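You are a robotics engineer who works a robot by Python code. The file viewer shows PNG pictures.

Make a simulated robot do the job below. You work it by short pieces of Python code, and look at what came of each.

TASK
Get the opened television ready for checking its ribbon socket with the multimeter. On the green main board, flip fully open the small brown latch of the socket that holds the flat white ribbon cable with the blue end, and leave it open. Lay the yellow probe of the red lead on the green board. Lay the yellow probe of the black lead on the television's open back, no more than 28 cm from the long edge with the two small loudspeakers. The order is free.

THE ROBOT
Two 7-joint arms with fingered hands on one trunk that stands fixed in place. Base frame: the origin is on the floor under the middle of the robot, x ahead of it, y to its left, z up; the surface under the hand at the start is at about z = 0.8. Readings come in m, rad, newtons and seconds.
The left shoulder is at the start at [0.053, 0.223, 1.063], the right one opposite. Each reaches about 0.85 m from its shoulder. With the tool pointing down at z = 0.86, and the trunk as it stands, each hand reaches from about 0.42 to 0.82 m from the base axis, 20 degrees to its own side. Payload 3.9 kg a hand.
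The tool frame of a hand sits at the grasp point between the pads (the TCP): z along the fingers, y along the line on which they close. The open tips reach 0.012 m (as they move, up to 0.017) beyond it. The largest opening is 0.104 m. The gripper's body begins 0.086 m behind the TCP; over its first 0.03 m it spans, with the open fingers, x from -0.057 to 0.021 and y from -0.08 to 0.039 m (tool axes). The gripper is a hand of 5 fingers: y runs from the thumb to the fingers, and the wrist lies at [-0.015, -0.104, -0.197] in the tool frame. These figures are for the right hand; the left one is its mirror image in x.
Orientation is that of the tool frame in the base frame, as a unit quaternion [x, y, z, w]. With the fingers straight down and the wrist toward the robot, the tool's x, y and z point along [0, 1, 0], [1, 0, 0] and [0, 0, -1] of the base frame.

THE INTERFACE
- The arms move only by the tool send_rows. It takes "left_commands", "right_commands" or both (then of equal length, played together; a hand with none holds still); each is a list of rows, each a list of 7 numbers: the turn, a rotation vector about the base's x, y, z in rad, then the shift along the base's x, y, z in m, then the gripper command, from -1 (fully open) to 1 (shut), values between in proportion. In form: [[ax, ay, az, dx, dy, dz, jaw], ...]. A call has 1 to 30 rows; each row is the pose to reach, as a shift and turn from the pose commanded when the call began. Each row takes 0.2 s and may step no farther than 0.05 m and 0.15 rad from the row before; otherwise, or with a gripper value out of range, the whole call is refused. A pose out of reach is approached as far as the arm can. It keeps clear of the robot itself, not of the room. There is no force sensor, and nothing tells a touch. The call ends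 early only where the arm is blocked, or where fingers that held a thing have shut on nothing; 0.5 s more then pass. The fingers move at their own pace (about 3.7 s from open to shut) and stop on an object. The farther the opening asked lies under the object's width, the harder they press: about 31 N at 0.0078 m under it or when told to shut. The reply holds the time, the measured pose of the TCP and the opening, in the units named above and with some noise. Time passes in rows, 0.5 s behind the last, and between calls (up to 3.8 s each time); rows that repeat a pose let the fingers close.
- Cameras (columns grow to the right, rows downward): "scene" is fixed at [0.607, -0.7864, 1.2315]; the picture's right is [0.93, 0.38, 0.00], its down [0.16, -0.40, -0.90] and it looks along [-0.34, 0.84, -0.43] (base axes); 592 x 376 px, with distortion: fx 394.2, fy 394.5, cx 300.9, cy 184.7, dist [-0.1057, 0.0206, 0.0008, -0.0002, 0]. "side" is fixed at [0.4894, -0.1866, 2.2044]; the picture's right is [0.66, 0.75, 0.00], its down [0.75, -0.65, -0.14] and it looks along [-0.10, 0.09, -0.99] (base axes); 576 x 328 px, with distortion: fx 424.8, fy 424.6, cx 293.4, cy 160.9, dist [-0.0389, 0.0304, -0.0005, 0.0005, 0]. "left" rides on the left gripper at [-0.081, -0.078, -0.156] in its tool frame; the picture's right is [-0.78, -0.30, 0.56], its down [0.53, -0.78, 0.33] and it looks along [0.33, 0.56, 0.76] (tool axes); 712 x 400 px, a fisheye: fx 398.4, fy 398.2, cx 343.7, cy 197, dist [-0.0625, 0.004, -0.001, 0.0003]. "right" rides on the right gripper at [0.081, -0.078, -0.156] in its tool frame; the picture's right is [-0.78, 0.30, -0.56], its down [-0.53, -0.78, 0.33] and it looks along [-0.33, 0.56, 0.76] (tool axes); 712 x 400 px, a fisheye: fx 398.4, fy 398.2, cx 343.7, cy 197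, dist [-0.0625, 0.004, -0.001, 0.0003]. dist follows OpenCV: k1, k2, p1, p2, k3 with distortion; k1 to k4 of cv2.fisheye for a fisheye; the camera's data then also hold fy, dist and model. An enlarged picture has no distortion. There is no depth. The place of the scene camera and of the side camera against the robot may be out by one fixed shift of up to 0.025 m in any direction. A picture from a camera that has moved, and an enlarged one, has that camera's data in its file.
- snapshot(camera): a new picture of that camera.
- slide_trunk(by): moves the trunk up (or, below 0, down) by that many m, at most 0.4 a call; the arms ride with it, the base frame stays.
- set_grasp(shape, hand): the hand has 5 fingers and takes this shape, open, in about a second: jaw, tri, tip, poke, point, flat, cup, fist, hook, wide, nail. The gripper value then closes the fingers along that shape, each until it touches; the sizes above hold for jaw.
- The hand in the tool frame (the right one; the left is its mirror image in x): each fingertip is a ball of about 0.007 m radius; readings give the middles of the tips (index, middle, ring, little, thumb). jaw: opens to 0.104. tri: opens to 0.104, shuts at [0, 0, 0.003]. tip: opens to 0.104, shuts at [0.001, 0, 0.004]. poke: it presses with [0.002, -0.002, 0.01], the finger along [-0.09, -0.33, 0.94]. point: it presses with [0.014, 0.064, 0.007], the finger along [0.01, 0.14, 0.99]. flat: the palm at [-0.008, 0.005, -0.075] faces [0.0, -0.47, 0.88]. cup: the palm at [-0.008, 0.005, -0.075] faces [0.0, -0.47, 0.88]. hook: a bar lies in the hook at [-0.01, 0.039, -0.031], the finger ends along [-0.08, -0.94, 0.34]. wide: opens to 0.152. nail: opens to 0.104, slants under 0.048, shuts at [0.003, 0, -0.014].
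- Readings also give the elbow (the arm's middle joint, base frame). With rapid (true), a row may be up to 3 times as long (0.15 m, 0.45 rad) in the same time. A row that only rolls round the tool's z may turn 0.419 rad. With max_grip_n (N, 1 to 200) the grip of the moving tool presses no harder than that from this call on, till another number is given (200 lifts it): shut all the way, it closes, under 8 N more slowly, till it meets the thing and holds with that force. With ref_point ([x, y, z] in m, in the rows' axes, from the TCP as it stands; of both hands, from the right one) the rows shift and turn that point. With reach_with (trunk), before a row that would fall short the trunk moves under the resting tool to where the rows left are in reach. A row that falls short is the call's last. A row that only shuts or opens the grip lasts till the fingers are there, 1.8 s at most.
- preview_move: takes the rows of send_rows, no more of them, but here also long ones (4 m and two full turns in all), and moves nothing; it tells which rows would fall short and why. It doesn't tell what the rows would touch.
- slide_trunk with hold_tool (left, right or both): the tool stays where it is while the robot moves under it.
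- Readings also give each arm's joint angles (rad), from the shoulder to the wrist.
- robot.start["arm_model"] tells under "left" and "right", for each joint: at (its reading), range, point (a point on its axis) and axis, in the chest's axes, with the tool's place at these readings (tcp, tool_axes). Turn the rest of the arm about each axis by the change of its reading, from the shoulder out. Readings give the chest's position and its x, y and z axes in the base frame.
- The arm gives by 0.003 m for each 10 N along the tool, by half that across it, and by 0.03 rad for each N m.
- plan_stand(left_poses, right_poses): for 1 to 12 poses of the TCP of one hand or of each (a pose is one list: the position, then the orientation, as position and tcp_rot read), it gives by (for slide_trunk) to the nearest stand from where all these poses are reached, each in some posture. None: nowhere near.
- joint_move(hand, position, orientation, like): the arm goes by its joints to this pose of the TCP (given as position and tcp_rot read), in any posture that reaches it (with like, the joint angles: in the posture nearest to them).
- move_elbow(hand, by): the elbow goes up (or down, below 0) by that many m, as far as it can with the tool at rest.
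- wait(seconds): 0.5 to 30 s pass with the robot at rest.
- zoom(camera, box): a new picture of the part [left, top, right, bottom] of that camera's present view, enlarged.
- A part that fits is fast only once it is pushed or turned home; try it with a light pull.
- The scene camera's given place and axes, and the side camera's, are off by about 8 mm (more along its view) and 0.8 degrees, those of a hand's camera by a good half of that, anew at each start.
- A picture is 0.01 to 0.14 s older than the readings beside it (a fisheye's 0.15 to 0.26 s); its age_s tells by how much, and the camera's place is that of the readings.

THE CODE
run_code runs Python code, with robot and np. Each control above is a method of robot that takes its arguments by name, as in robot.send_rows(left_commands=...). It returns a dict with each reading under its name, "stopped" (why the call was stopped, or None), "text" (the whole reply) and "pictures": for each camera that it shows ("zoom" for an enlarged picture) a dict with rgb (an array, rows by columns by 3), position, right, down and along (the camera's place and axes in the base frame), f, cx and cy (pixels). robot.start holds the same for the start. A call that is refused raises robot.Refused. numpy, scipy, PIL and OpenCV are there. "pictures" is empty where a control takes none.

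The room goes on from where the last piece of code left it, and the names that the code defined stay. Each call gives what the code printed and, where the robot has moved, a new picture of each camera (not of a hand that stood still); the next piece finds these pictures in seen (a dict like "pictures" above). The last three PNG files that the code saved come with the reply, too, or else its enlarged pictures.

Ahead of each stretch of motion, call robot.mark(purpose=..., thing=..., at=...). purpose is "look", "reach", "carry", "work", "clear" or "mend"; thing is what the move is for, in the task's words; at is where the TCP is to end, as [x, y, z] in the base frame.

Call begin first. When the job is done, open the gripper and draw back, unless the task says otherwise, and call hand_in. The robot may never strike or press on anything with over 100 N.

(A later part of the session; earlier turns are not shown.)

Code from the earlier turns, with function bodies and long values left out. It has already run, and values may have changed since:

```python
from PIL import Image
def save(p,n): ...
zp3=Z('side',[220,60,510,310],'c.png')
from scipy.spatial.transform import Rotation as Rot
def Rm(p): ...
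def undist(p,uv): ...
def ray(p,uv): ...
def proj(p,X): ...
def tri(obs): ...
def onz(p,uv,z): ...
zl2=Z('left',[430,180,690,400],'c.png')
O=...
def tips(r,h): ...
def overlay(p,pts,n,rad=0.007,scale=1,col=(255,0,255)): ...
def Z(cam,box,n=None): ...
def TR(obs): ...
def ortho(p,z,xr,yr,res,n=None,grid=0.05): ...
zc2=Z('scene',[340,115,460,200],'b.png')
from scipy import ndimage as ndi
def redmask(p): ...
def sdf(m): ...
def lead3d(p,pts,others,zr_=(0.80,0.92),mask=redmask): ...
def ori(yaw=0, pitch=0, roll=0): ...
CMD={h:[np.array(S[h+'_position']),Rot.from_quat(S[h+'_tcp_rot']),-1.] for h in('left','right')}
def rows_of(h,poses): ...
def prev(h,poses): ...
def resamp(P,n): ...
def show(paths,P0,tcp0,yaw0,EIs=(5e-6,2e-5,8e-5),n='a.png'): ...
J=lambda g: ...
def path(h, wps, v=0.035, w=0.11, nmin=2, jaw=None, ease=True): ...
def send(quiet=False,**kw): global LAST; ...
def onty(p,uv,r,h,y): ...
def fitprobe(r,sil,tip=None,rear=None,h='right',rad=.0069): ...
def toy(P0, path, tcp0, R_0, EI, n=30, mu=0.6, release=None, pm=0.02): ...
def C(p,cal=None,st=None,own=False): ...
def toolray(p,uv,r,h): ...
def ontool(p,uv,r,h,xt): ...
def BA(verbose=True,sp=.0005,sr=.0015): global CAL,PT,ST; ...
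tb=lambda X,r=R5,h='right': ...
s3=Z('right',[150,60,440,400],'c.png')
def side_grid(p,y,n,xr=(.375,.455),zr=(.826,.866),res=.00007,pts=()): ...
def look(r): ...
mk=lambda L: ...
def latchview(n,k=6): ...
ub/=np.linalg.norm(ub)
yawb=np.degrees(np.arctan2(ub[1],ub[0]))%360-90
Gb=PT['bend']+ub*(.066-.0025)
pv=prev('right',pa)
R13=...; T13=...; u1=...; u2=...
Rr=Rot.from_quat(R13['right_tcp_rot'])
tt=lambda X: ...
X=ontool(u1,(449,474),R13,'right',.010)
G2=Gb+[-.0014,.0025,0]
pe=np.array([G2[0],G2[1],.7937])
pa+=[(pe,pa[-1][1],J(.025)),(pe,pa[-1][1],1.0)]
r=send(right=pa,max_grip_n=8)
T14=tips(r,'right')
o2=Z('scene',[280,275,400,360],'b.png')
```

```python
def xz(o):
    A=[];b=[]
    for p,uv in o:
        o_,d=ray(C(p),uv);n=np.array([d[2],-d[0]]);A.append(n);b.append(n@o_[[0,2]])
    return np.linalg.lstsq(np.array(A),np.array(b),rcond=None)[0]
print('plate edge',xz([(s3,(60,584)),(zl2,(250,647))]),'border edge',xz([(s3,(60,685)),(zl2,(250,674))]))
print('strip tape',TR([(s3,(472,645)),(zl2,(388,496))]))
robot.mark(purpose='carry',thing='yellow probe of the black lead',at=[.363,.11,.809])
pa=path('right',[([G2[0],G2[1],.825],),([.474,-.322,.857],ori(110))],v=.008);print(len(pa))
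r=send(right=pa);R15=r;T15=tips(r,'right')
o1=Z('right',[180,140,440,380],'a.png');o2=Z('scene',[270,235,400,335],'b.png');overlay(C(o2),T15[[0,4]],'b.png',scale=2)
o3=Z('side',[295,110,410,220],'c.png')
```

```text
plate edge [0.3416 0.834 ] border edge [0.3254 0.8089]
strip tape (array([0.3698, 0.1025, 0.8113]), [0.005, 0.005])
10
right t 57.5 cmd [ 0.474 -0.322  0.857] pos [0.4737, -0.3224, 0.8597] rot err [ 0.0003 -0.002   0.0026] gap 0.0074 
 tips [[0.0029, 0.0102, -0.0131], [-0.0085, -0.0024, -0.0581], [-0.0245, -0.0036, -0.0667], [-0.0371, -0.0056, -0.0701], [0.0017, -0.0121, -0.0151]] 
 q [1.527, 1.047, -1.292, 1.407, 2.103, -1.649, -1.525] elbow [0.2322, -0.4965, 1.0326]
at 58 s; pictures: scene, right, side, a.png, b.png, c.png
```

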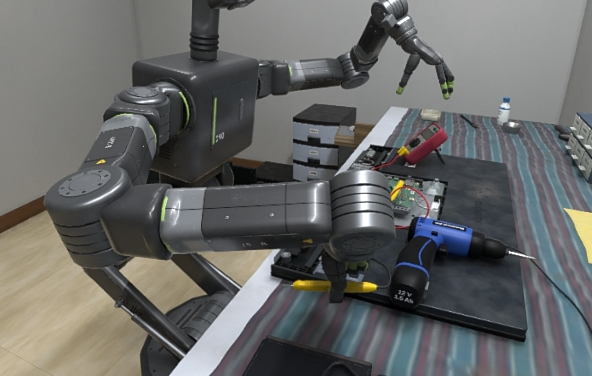

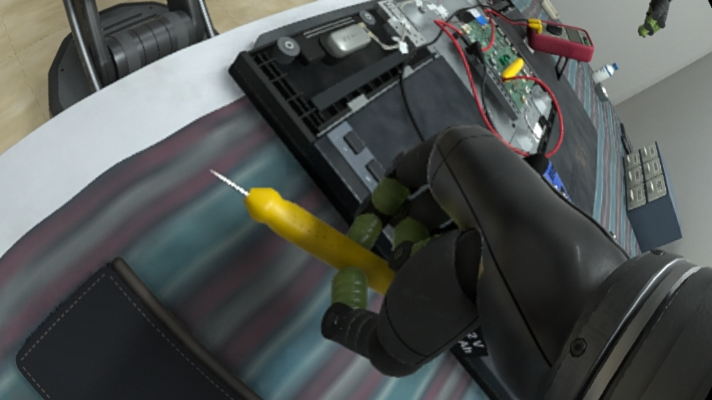

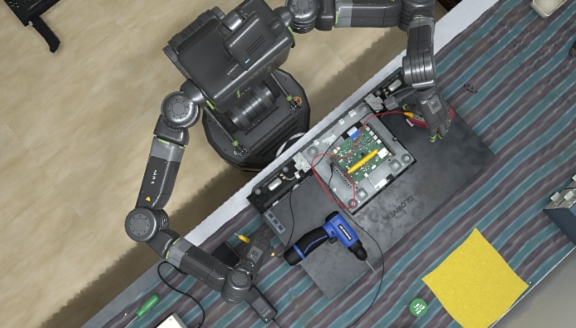

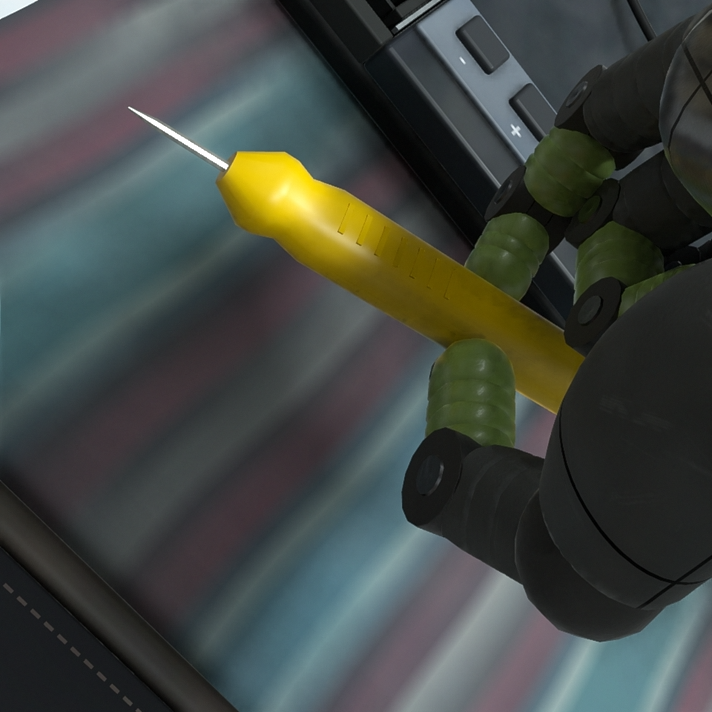

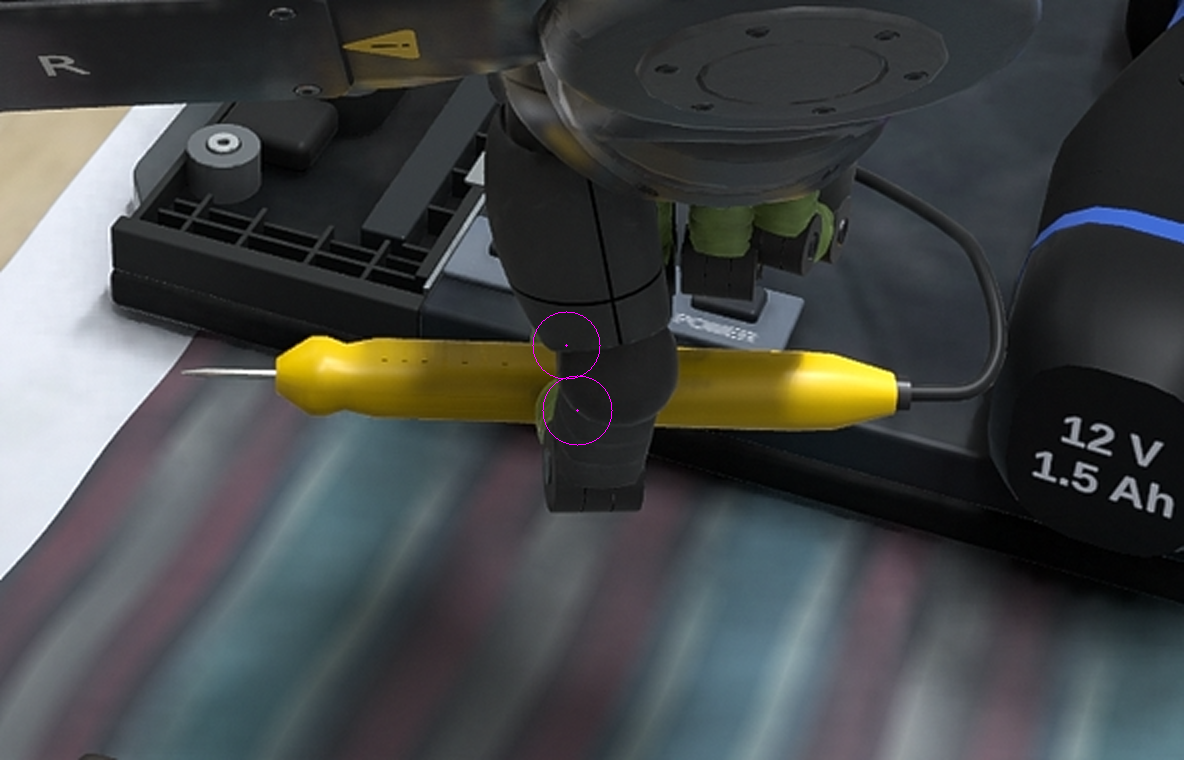

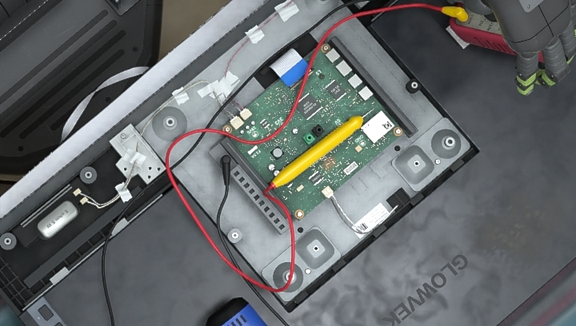

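```python
a,b=fitprobe(R15,[(o1,(370,206)),(o1,(450,257)),(o1,(330,280)),(o1,(420,333)),(o2,(225,169.5)),(o2,(225,210.5)),(o2,(375,175)),(o2,(375,214.5))],(o1,(128,107)),(o2,(452,197.5)))
pa=path('right',[([.415,-.12,.86],ori(55)),([.367,.085,.853],ori(4)),([.363,.11,.832],ori(0))],v=.024,w=.09);print(len(pa));pv=prev('right',pa+[(np.array([.363,.11,.807]),ori(0),1)])
if 'every row is in reach' in pv['text']:
    r=send(right=pa);R16=r;T16=tips(r,'right')
    w1=Z('right',[150,110,450,400],'a.png');w1['stop']='r16';w2=Z('scene',[315,160,395,225],'b.png');overlay(C(w2),T16[[0,4]],'b.png',scale=2)
```

```text
tip [ 0.0823 -0.0057 -0.0176] rear [-0.0627 -0.0054 -0.0151] res [ 0.8  1.2  0.5  0.1  0.9  1.1  0.6  0.8  0.7  0.7 -0.4  0.3 -0.5  0.6  0.8]
26
every row is in reach
right fingertips at the last pose, as now bent (base frame): [[0.373, 0.112, 0.82], [0.36, 0.101, 0.865], [0.359, 0.084, 0.873], [0.357, 0.072, 0.877], [0.35, 0.111, 0.822]]
right t 64.0 cmd [0.363 0.11  0.832] pos [0.3629, 0.1098, 0.8303] rot err [-0.0028 -0.0028  0.    ] gap 0.0075 
 tips [[0.0029, 0.0102, -0.0131], [-0.0085, -0.0024, -0.0581], [-0.0245, -0.0036, -0.0667], [-0.0371, -0.0056, -0.0701], [0.0033, -0.0134, -0.0154]] 
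 q [1.663, -0.058, -1.642, 1.991, 0.899, -1.822, 1.983] elbow [0.3765, -0.1843, 1.0431]
at 64 s; pictures: scene, right, side, a.png, b.png
```

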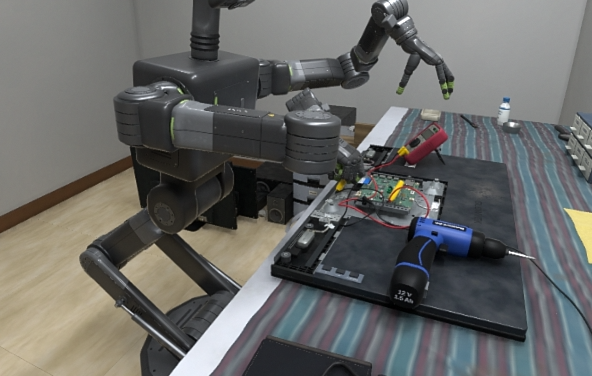

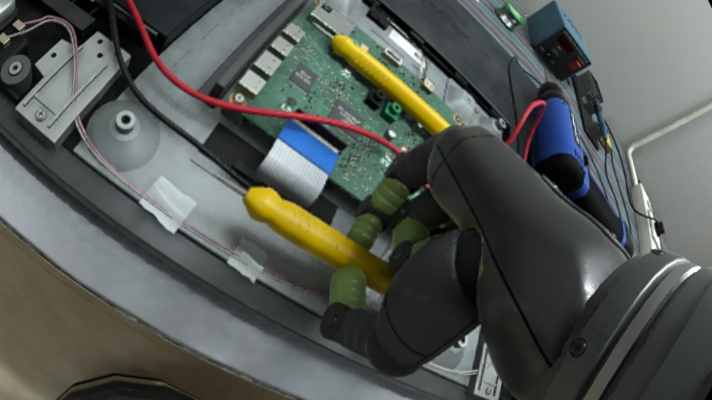

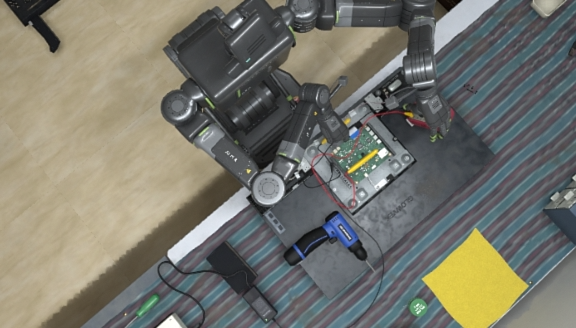

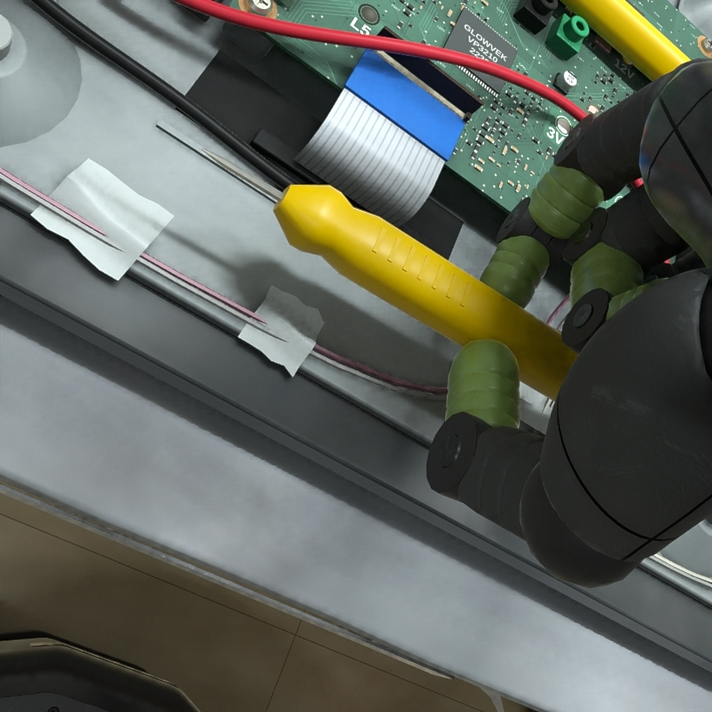

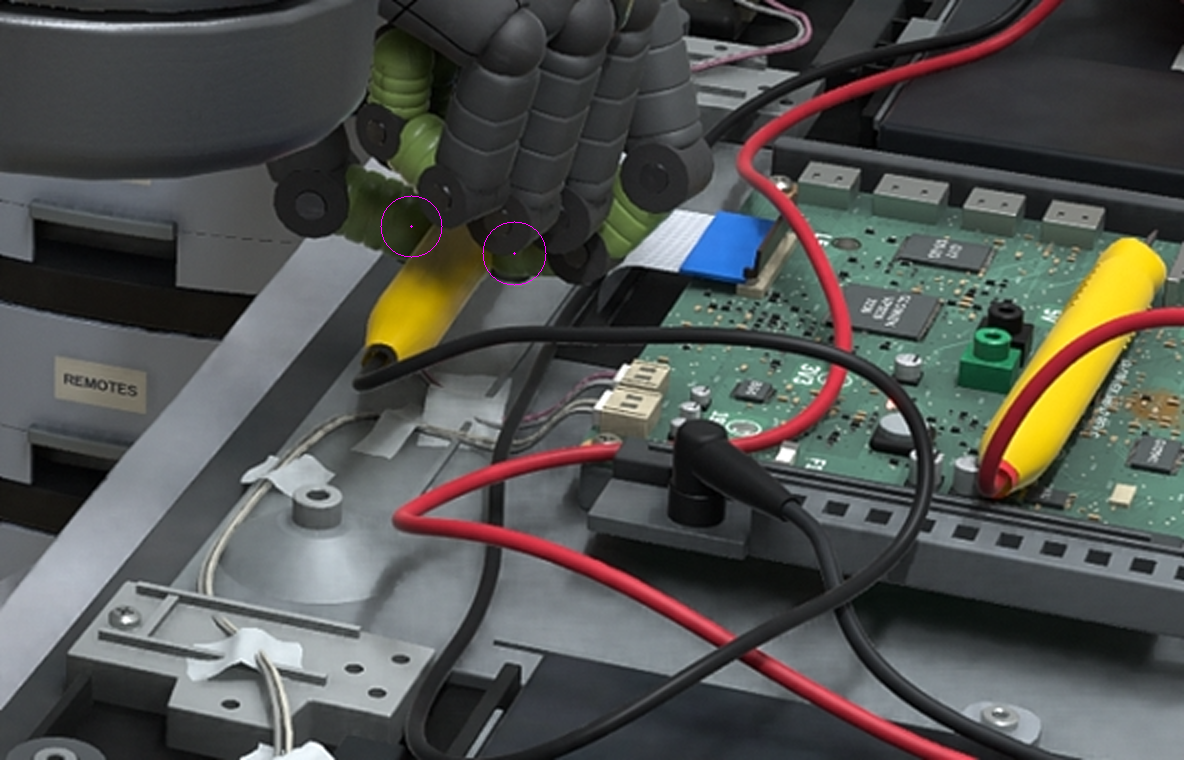

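```python
print('tape',TR([(s3,(107,505)),(zl2,(188,594)),(w1,(89,158))]),TR([(s3,(191,549)),(zl2,(235,587)),(w1,(174,216))]),TR([(s3,(338,640)),(zl2,(333,574)),(w1,(323,322))]))
print('rib',TR([(s3,(178,452)),(zl2,(181,546)),(w1,(160,123))]))
print('border',xz([(w1,(200,397)),(zl2,(250,674))]), onz(C(w1),(200,397),.812),onz(C(w1),(200,312),.813))
a,b=fitprobe(R16,[(w1,(400,231)),(w1,(470,274)),(w1,(360,290)),(w1,(440,334)),(w2,(192,147)),(w2,(228,158))],(w1,(200,148)),(w2,(190.5,179)))
print(tb(a,R16),tb(b,R16))
print('iDIP',tb(ontool(w1,(513,222),R16,'right',.011),R16),'iPIP',tb(ontool(w1,(573,140),R16,'right',.014),R16))
```

```text
tape (array([0.3587, 0.2093, 0.8162]), [0.001, 0.0004, 0.0011]) (array([0.3575, 0.1871, 0.8151]), [0.0009, 0.0009, 0.0013]) (array([0.3534, 0.1435, 0.815 ]), [0.0014, 0.0006, 0.0013])
rib (array([0.3763, 0.2017, 0.8149]), [0.0009, 0.0002, 0.0012])
border [0.3253 0.8087] [0.3244 0.1624 0.812 ] [0.3409 0.1719 0.813 ]
tip [ 0.083  -0.0031 -0.0135] rear [-0.0611 -0.     -0.014 ] res [ 0.7  0.9  1.3  0.8  0.5  0.9 -0.3 -0.   0.   0.1  0.2 -0.1 -0. ]
[0.3598 0.1928 0.8436] [0.3629 0.0487 0.8444]
iDIP [0.3877 0.1209 0.8481] iPIP [0.4022 0.1239 0.8695]
at 64 s; pictures: none, as the robot has not moved
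```

```python
robot.mark(purpose='carry',thing='yellow probe of the black lead',at=[.362,.11,.8068])
pa=path('right',[([.362,.11,.8068],)],v=.005);print(len(pa))
r=send(right=pa);R17=r;T17=tips(r,'right')
w3=Z('right',[150,110,450,400],'a.png');w4=Z('scene',[322,170,377,215],'b.png');overlay(C(w4),[tb(b,r)],'b.png',scale=2,rad=.003)
```

```text
6
right t 65.7 cmd [0.362  0.11   0.8068] pos [0.3636, 0.1096, 0.8103] rot err [-0.0028 -0.0028  0.    ] gap 0.0082 
 tips [[0.0036, 0.0096, -0.0141], [-0.0085, -0.0024, -0.0581], [-0.0245, -0.0036, -0.0667], [-0.0371, -0.0056, -0.0701], [0.0026, -0.0131, -0.015]] 
 q [1.625, -0.061, -1.688, 1.979, 0.852, -1.801, 1.997] elbow [0.3742, -0.1843, 1.0295]
at 66 s; pictures: scene, right, side, a.png, b.png
```

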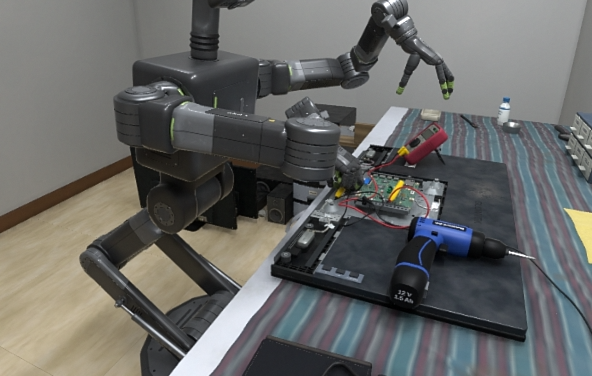

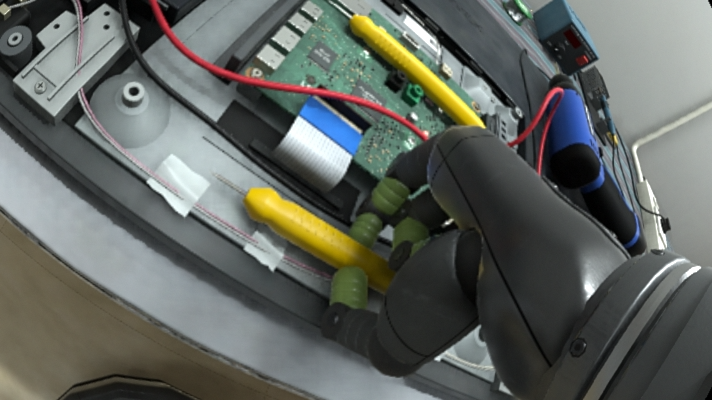

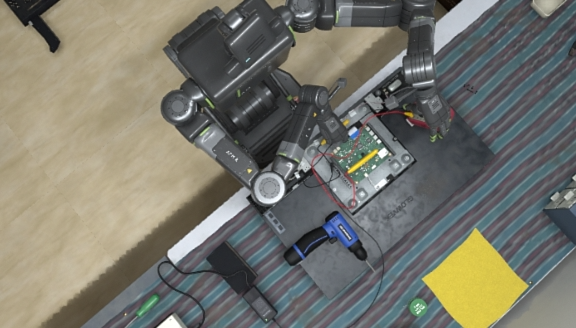

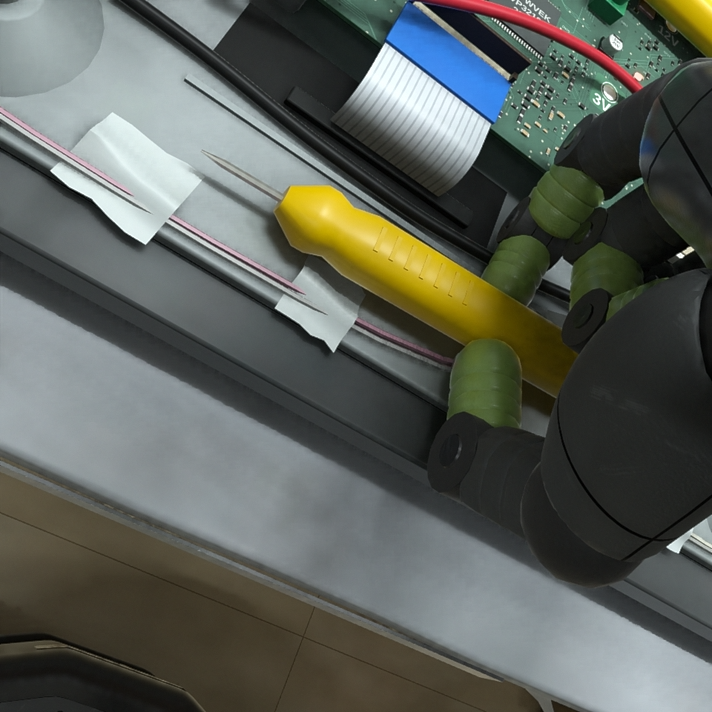

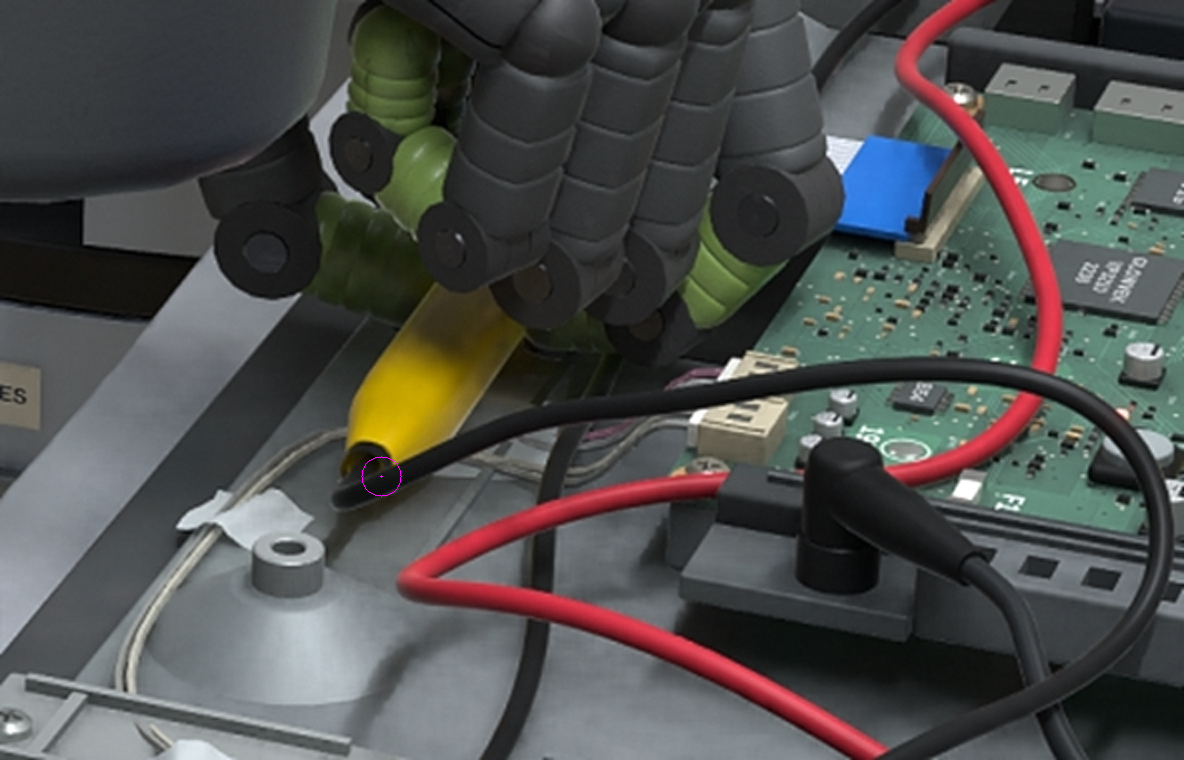

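```python
r0=ori(0)
r=send(right=[(np.array([.362,.11,z]),r0,1.) for z in(.8056,.8046,.804)]);R18=r
w5=Z('right',[150,110,450,400],'a.png');w6=Z('scene',[322,170,377,215],'b.png');overlay(C(w6),[tb(b,r)],'b.png',scale=2,rad=.003)
```

```text
right t 66.6 cmd [0.362 0.11  0.804] pos [0.3634, 0.1097, 0.8098] rot err [-0.0014 -0.0014  0.    ] gap 0.0088 
 tips [[0.0036, 0.0096, -0.0141], [-0.0085, -0.0024, -0.0581], [-0.0245, -0.0036, -0.0667], [-0.0371, -0.0056, -0.0701], [0.0026, -0.0131, -0.015]] 
 q [1.578, -0.056, -1.656, 1.977, 0.817, -1.836, 1.96] elbow [0.379, -0.1861, 1.0171]
at 67 s; pictures: scene, side, a.png, b.png
```

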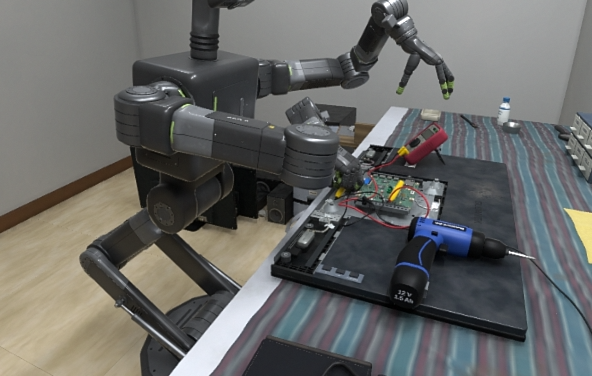

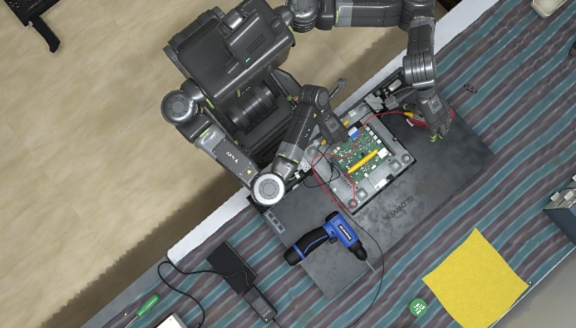

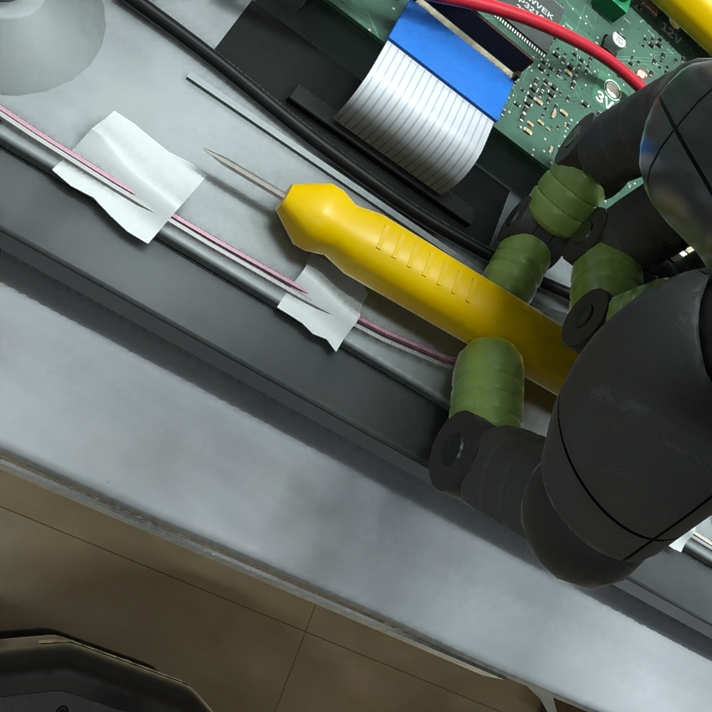

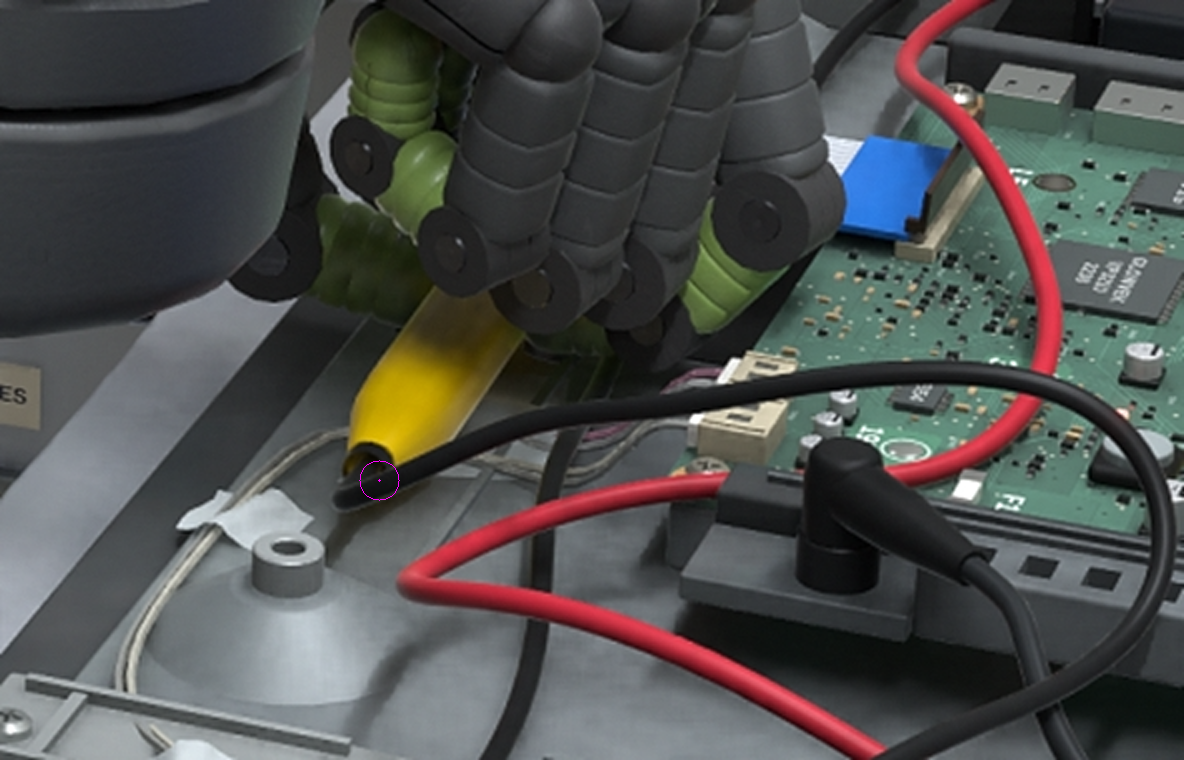

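```python
robot.mark(purpose='clear',thing='yellow probe of the black lead',at=[.362,.11,.81])
r=send(right=[(np.array([.362,.11,.8075]),r0,1.),(np.array([.362,.11,.8085]),r0,J(.014)),(np.array([.362,.11,.8085]),r0,J(.025))]);R19=r;print(tips(r,'right')[[0,4]])
w5=Z('right',[150,110,450,400],'a.png');w6=Z('scene',[322,170,377,215],'b.png')
```

```text
right t 67.9 cmd [0.362  0.11   0.8085] pos [0.3598, 0.1077, 0.8088] rot err [-0.0071  0.0014  0.0071] gap 0.0273 
 tips [[0.0017, 0.0202, -0.0136], [-0.0079, -0.0026, -0.0465], [-0.0249, -0.007, -0.0553], [-0.0358, -0.0083, -0.0627], [0.0026, -0.0219, -0.0143]] 
 q [1.578, -0.056, -1.655, 1.983, 0.82, -1.841, 1.962] elbow [0.3764, -0.1861, 1.0127]
[[0.38   0.1096 0.8224]
 [0.3379 0.1102 0.8231]]
at 68 s; pictures: scene, right, side, a.png, b.png
```

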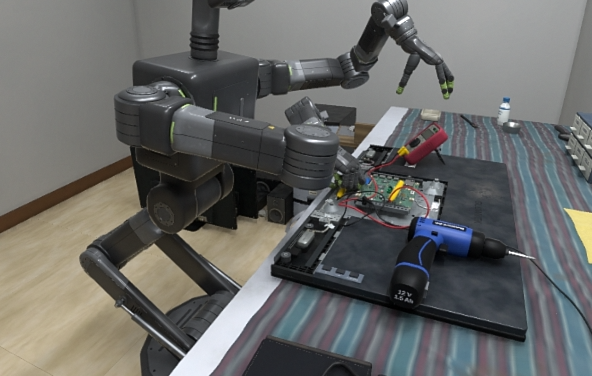

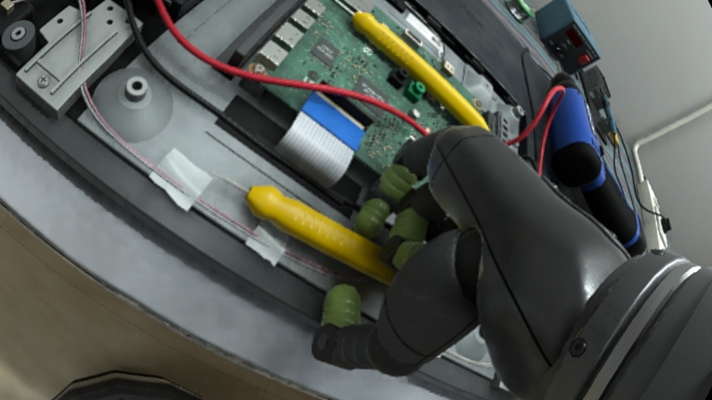

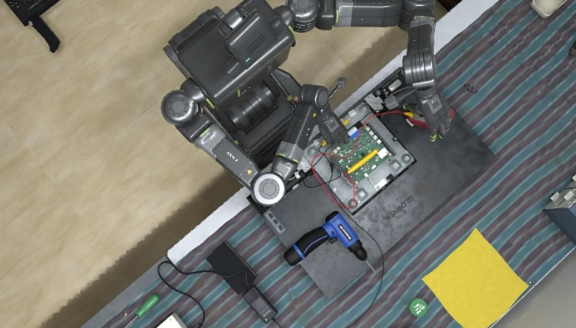

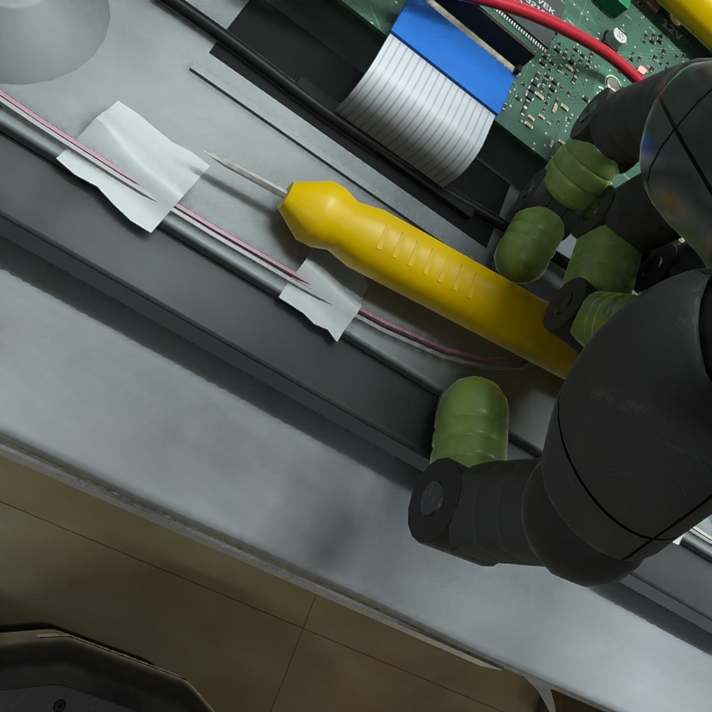

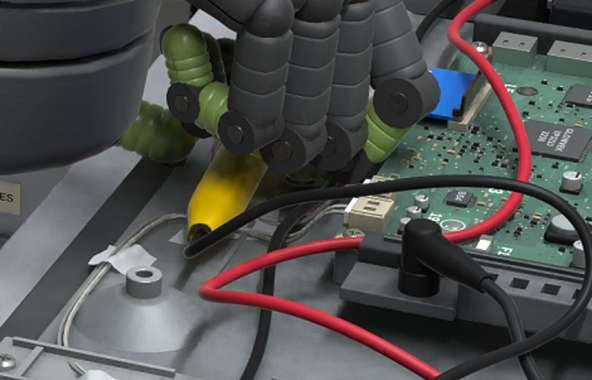

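```python
robot.mark(purpose='clear',thing='yellow probe of the black lead',at=[.42,-.08,1.02])
j=CMD['right'][2]
p1=[(np.array([x,.11,z]),r0,j) for x,z in((.3628,.812),(.3635,.818),(.364,.826),(.364,.836),(.364,.85),(.365,.868))]
keep=list(CMD['right']);CMD['right']=[p1[-1][0],r0,j]
p2=path('right',[([.385,.07,.94],),([.42,-.08,1.02],ori(10))],v=.02,jaw=-1.);CMD['right']=keep
pv=prev('right',p1+p2)
if 'every row is in reach' in pv['text']:
    r=send(right=p1+p2)
    e1=Z('side',[295,105,410,215]);ortho(e1,.828,(.30,.62),(-.06,.28),.00035,'a.png');e2=Z('scene',[315,160,440,230],'b.png');lv3=latchview('c.png')
```

```text
every row is in reach
right fingertips at the last pose, as now bent (base frame): [[0.439, -0.075, 1.034], [0.419, -0.089, 1.067], [0.418, -0.107, 1.075], [0.419, -0.118, 1.083], [0.398, -0.083, 1.034]]
right t 72.5 cmd [ 0.42 -0.08  1.02] pos [0.4215, -0.0821, 1.0211] rot err [-0.0031  0.0026  0.0024] gap 0.0934 
 tips [[0.0, 0.0593, 0.0029], [-0.0079, -0.0026, -0.0465], [-0.0249, -0.007, -0.0553], [-0.0359, -0.0078, -0.0618], [-0.0003, -0.0598, 0.0019]] 
 q [2.037, 0.667, -1.332, 2.182, 1.395, -1.641, 1.328] elbow [0.3075, -0.4096, 1.1525]
at 75 s; pictures: scene, right, side, a.png, b.png, c.png
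```

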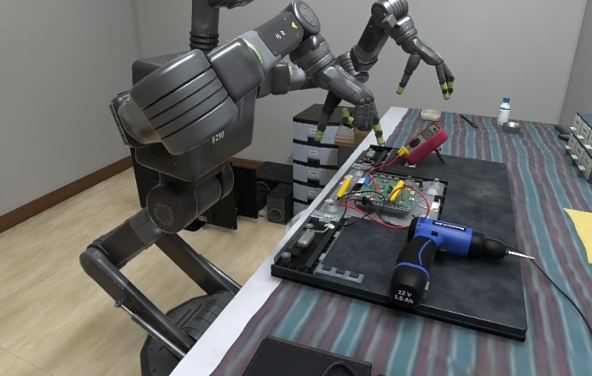

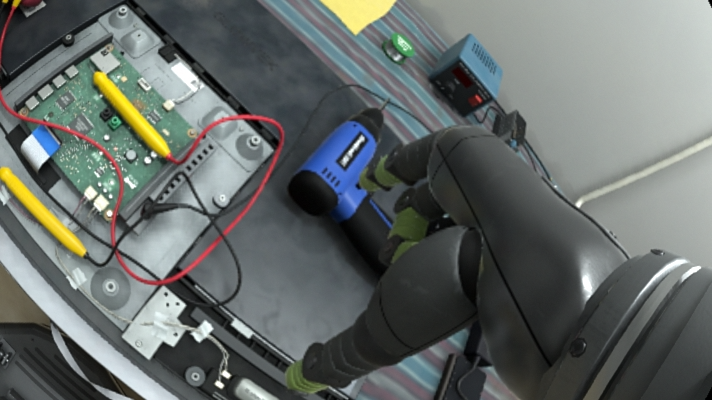

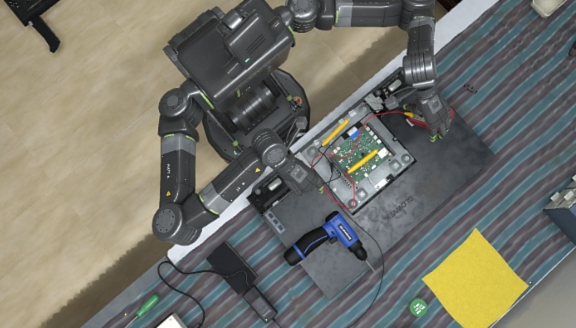

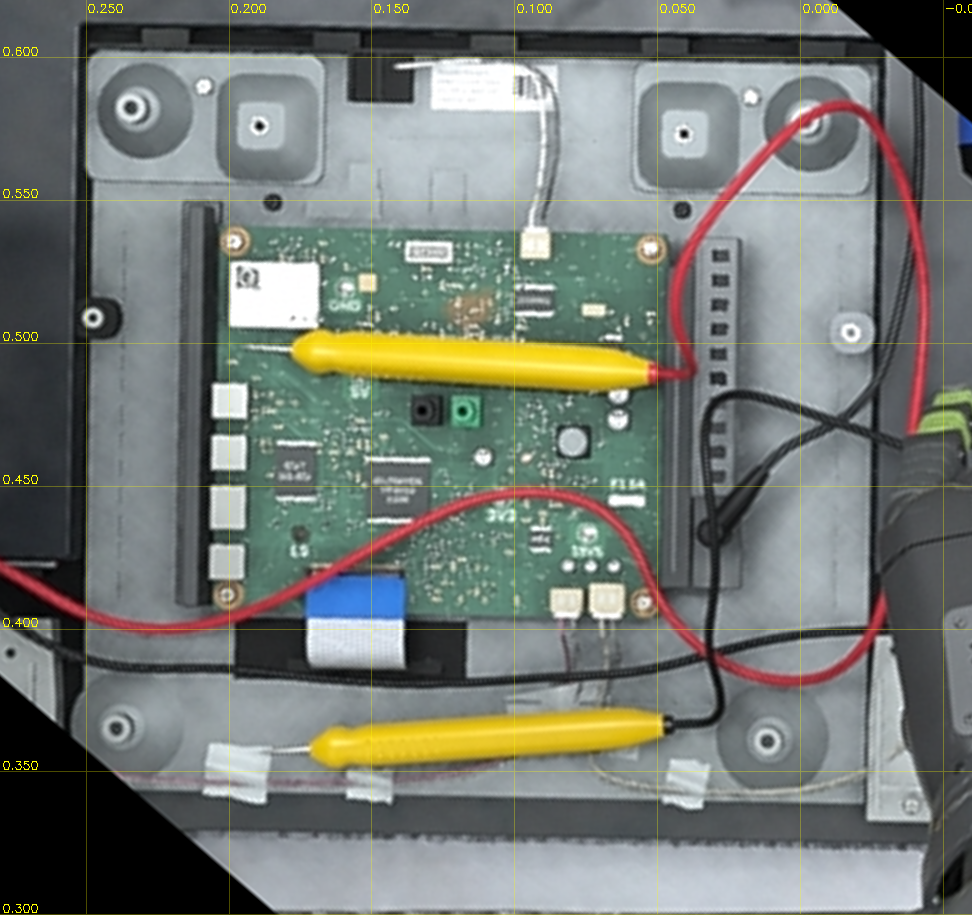

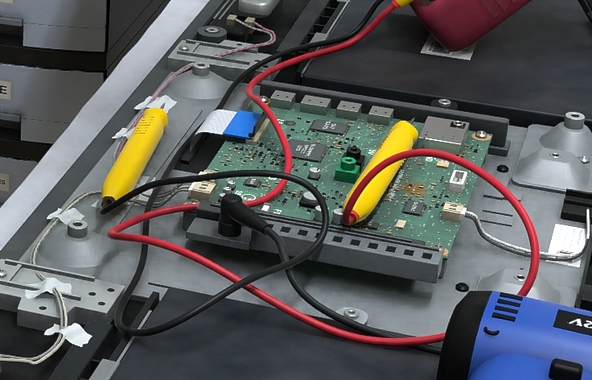

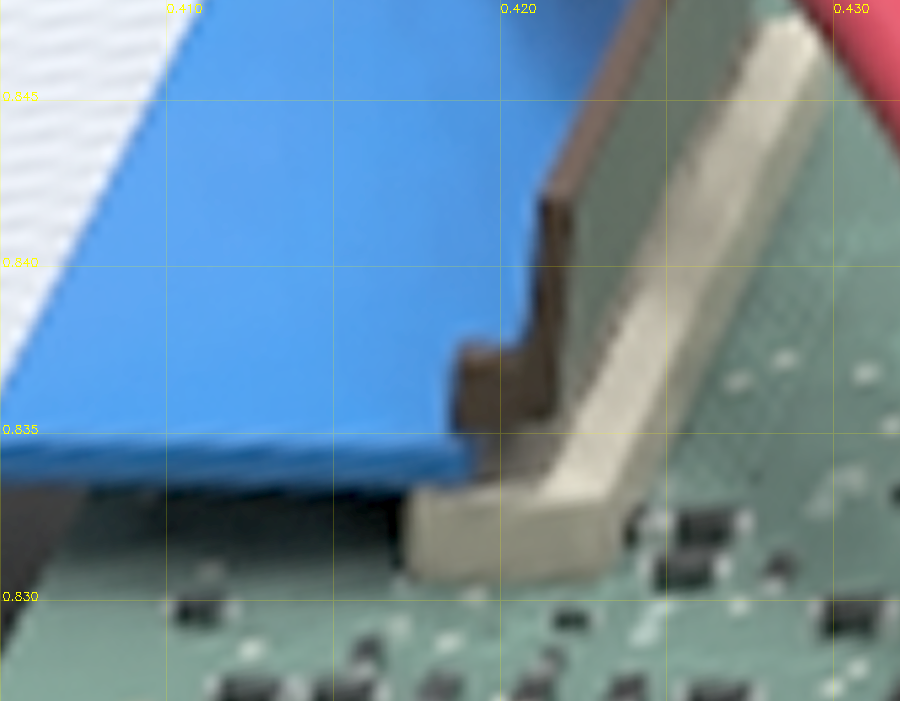

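```python
r=robot.wait(seconds=1.5)
e3=Z('side',[295,105,410,215]);print(r['time'])
def yc(p):
    a=p['rgb'].astype(float);m=(a[...,0]>150)&(a[...,1]>120)&(a[...,2]<.45*a[...,1]);l,n=ndi.label(m)
    return [onz(C(p),ndi.center_of_mass(l==i)[::-1],.83) for i in range(1,n+1) if (l==i).sum()>500]
print(yc(e1),yc(e3))
e4=Z('side',[220,60,510,310]);Image.fromarray(np.vstack([zp3['rgb'],e4['rgb']]).astype(np.uint8)).save('a.png')
e5=Z('scene',[340,115,460,200]);Image.fromarray(np.vstack([zc2['rgb'],e5['rgb']]).astype(np.uint8)).save('b.png')
e6=Z('left',[520,190,712,400],'c.png')
```

```text
78.3
[array([0.3622, 0.1096, 0.83  ]), array([0.494, 0.115, 0.83 ])] [array([0.3622, 0.1096, 0.83  ]), array([0.494, 0.115, 0.83 ])]
at 80 s; pictures: scene, side, a.png, b.png, c.png
```

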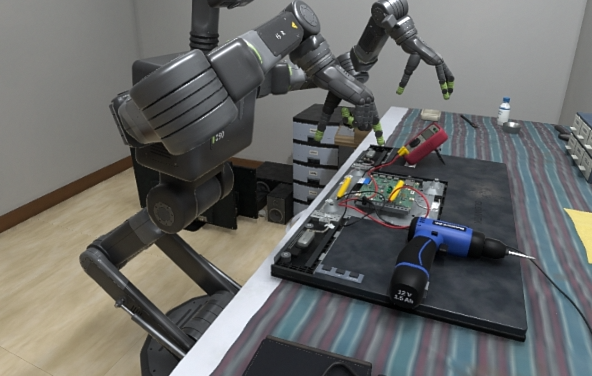

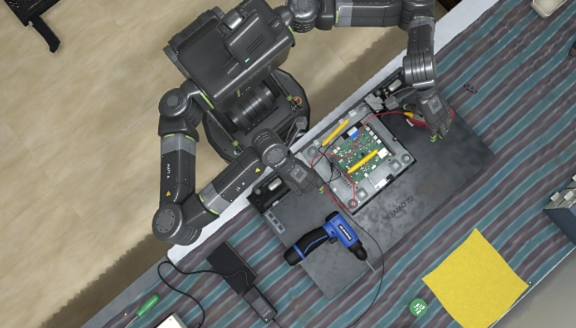

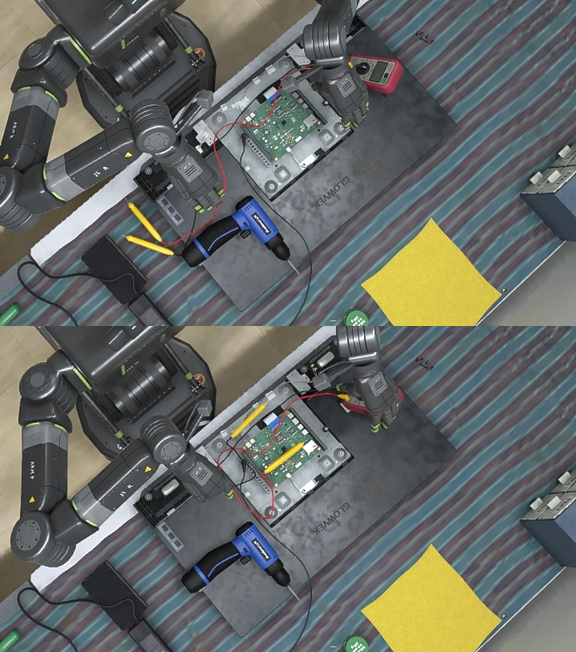

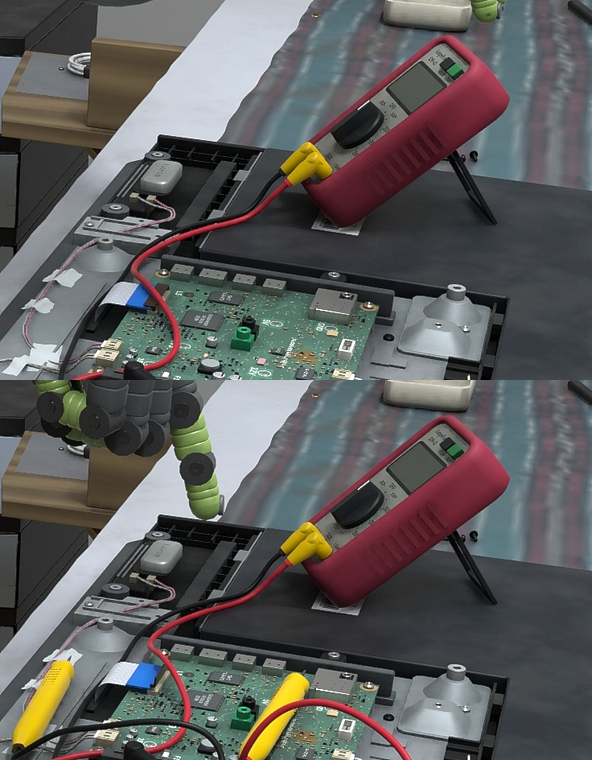

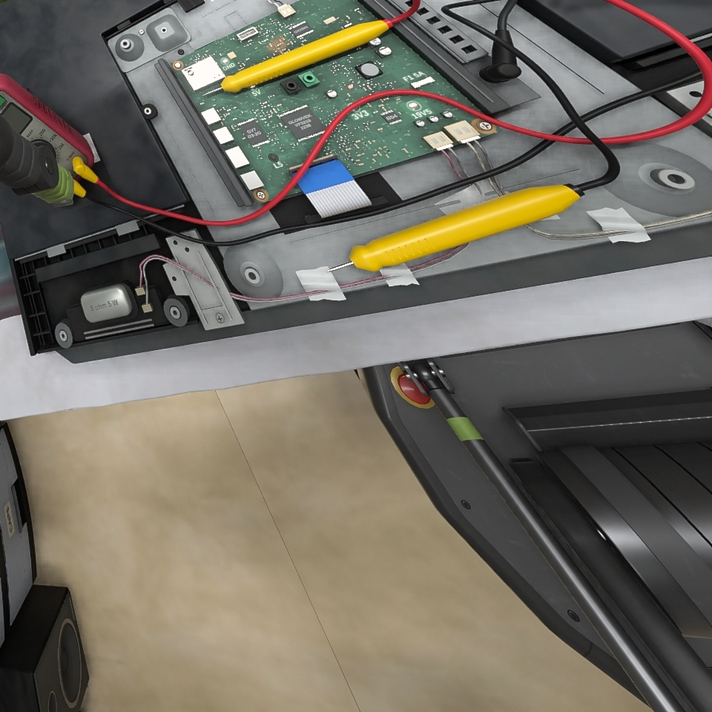

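Request:
hand_in()

```text
Handed in.
```

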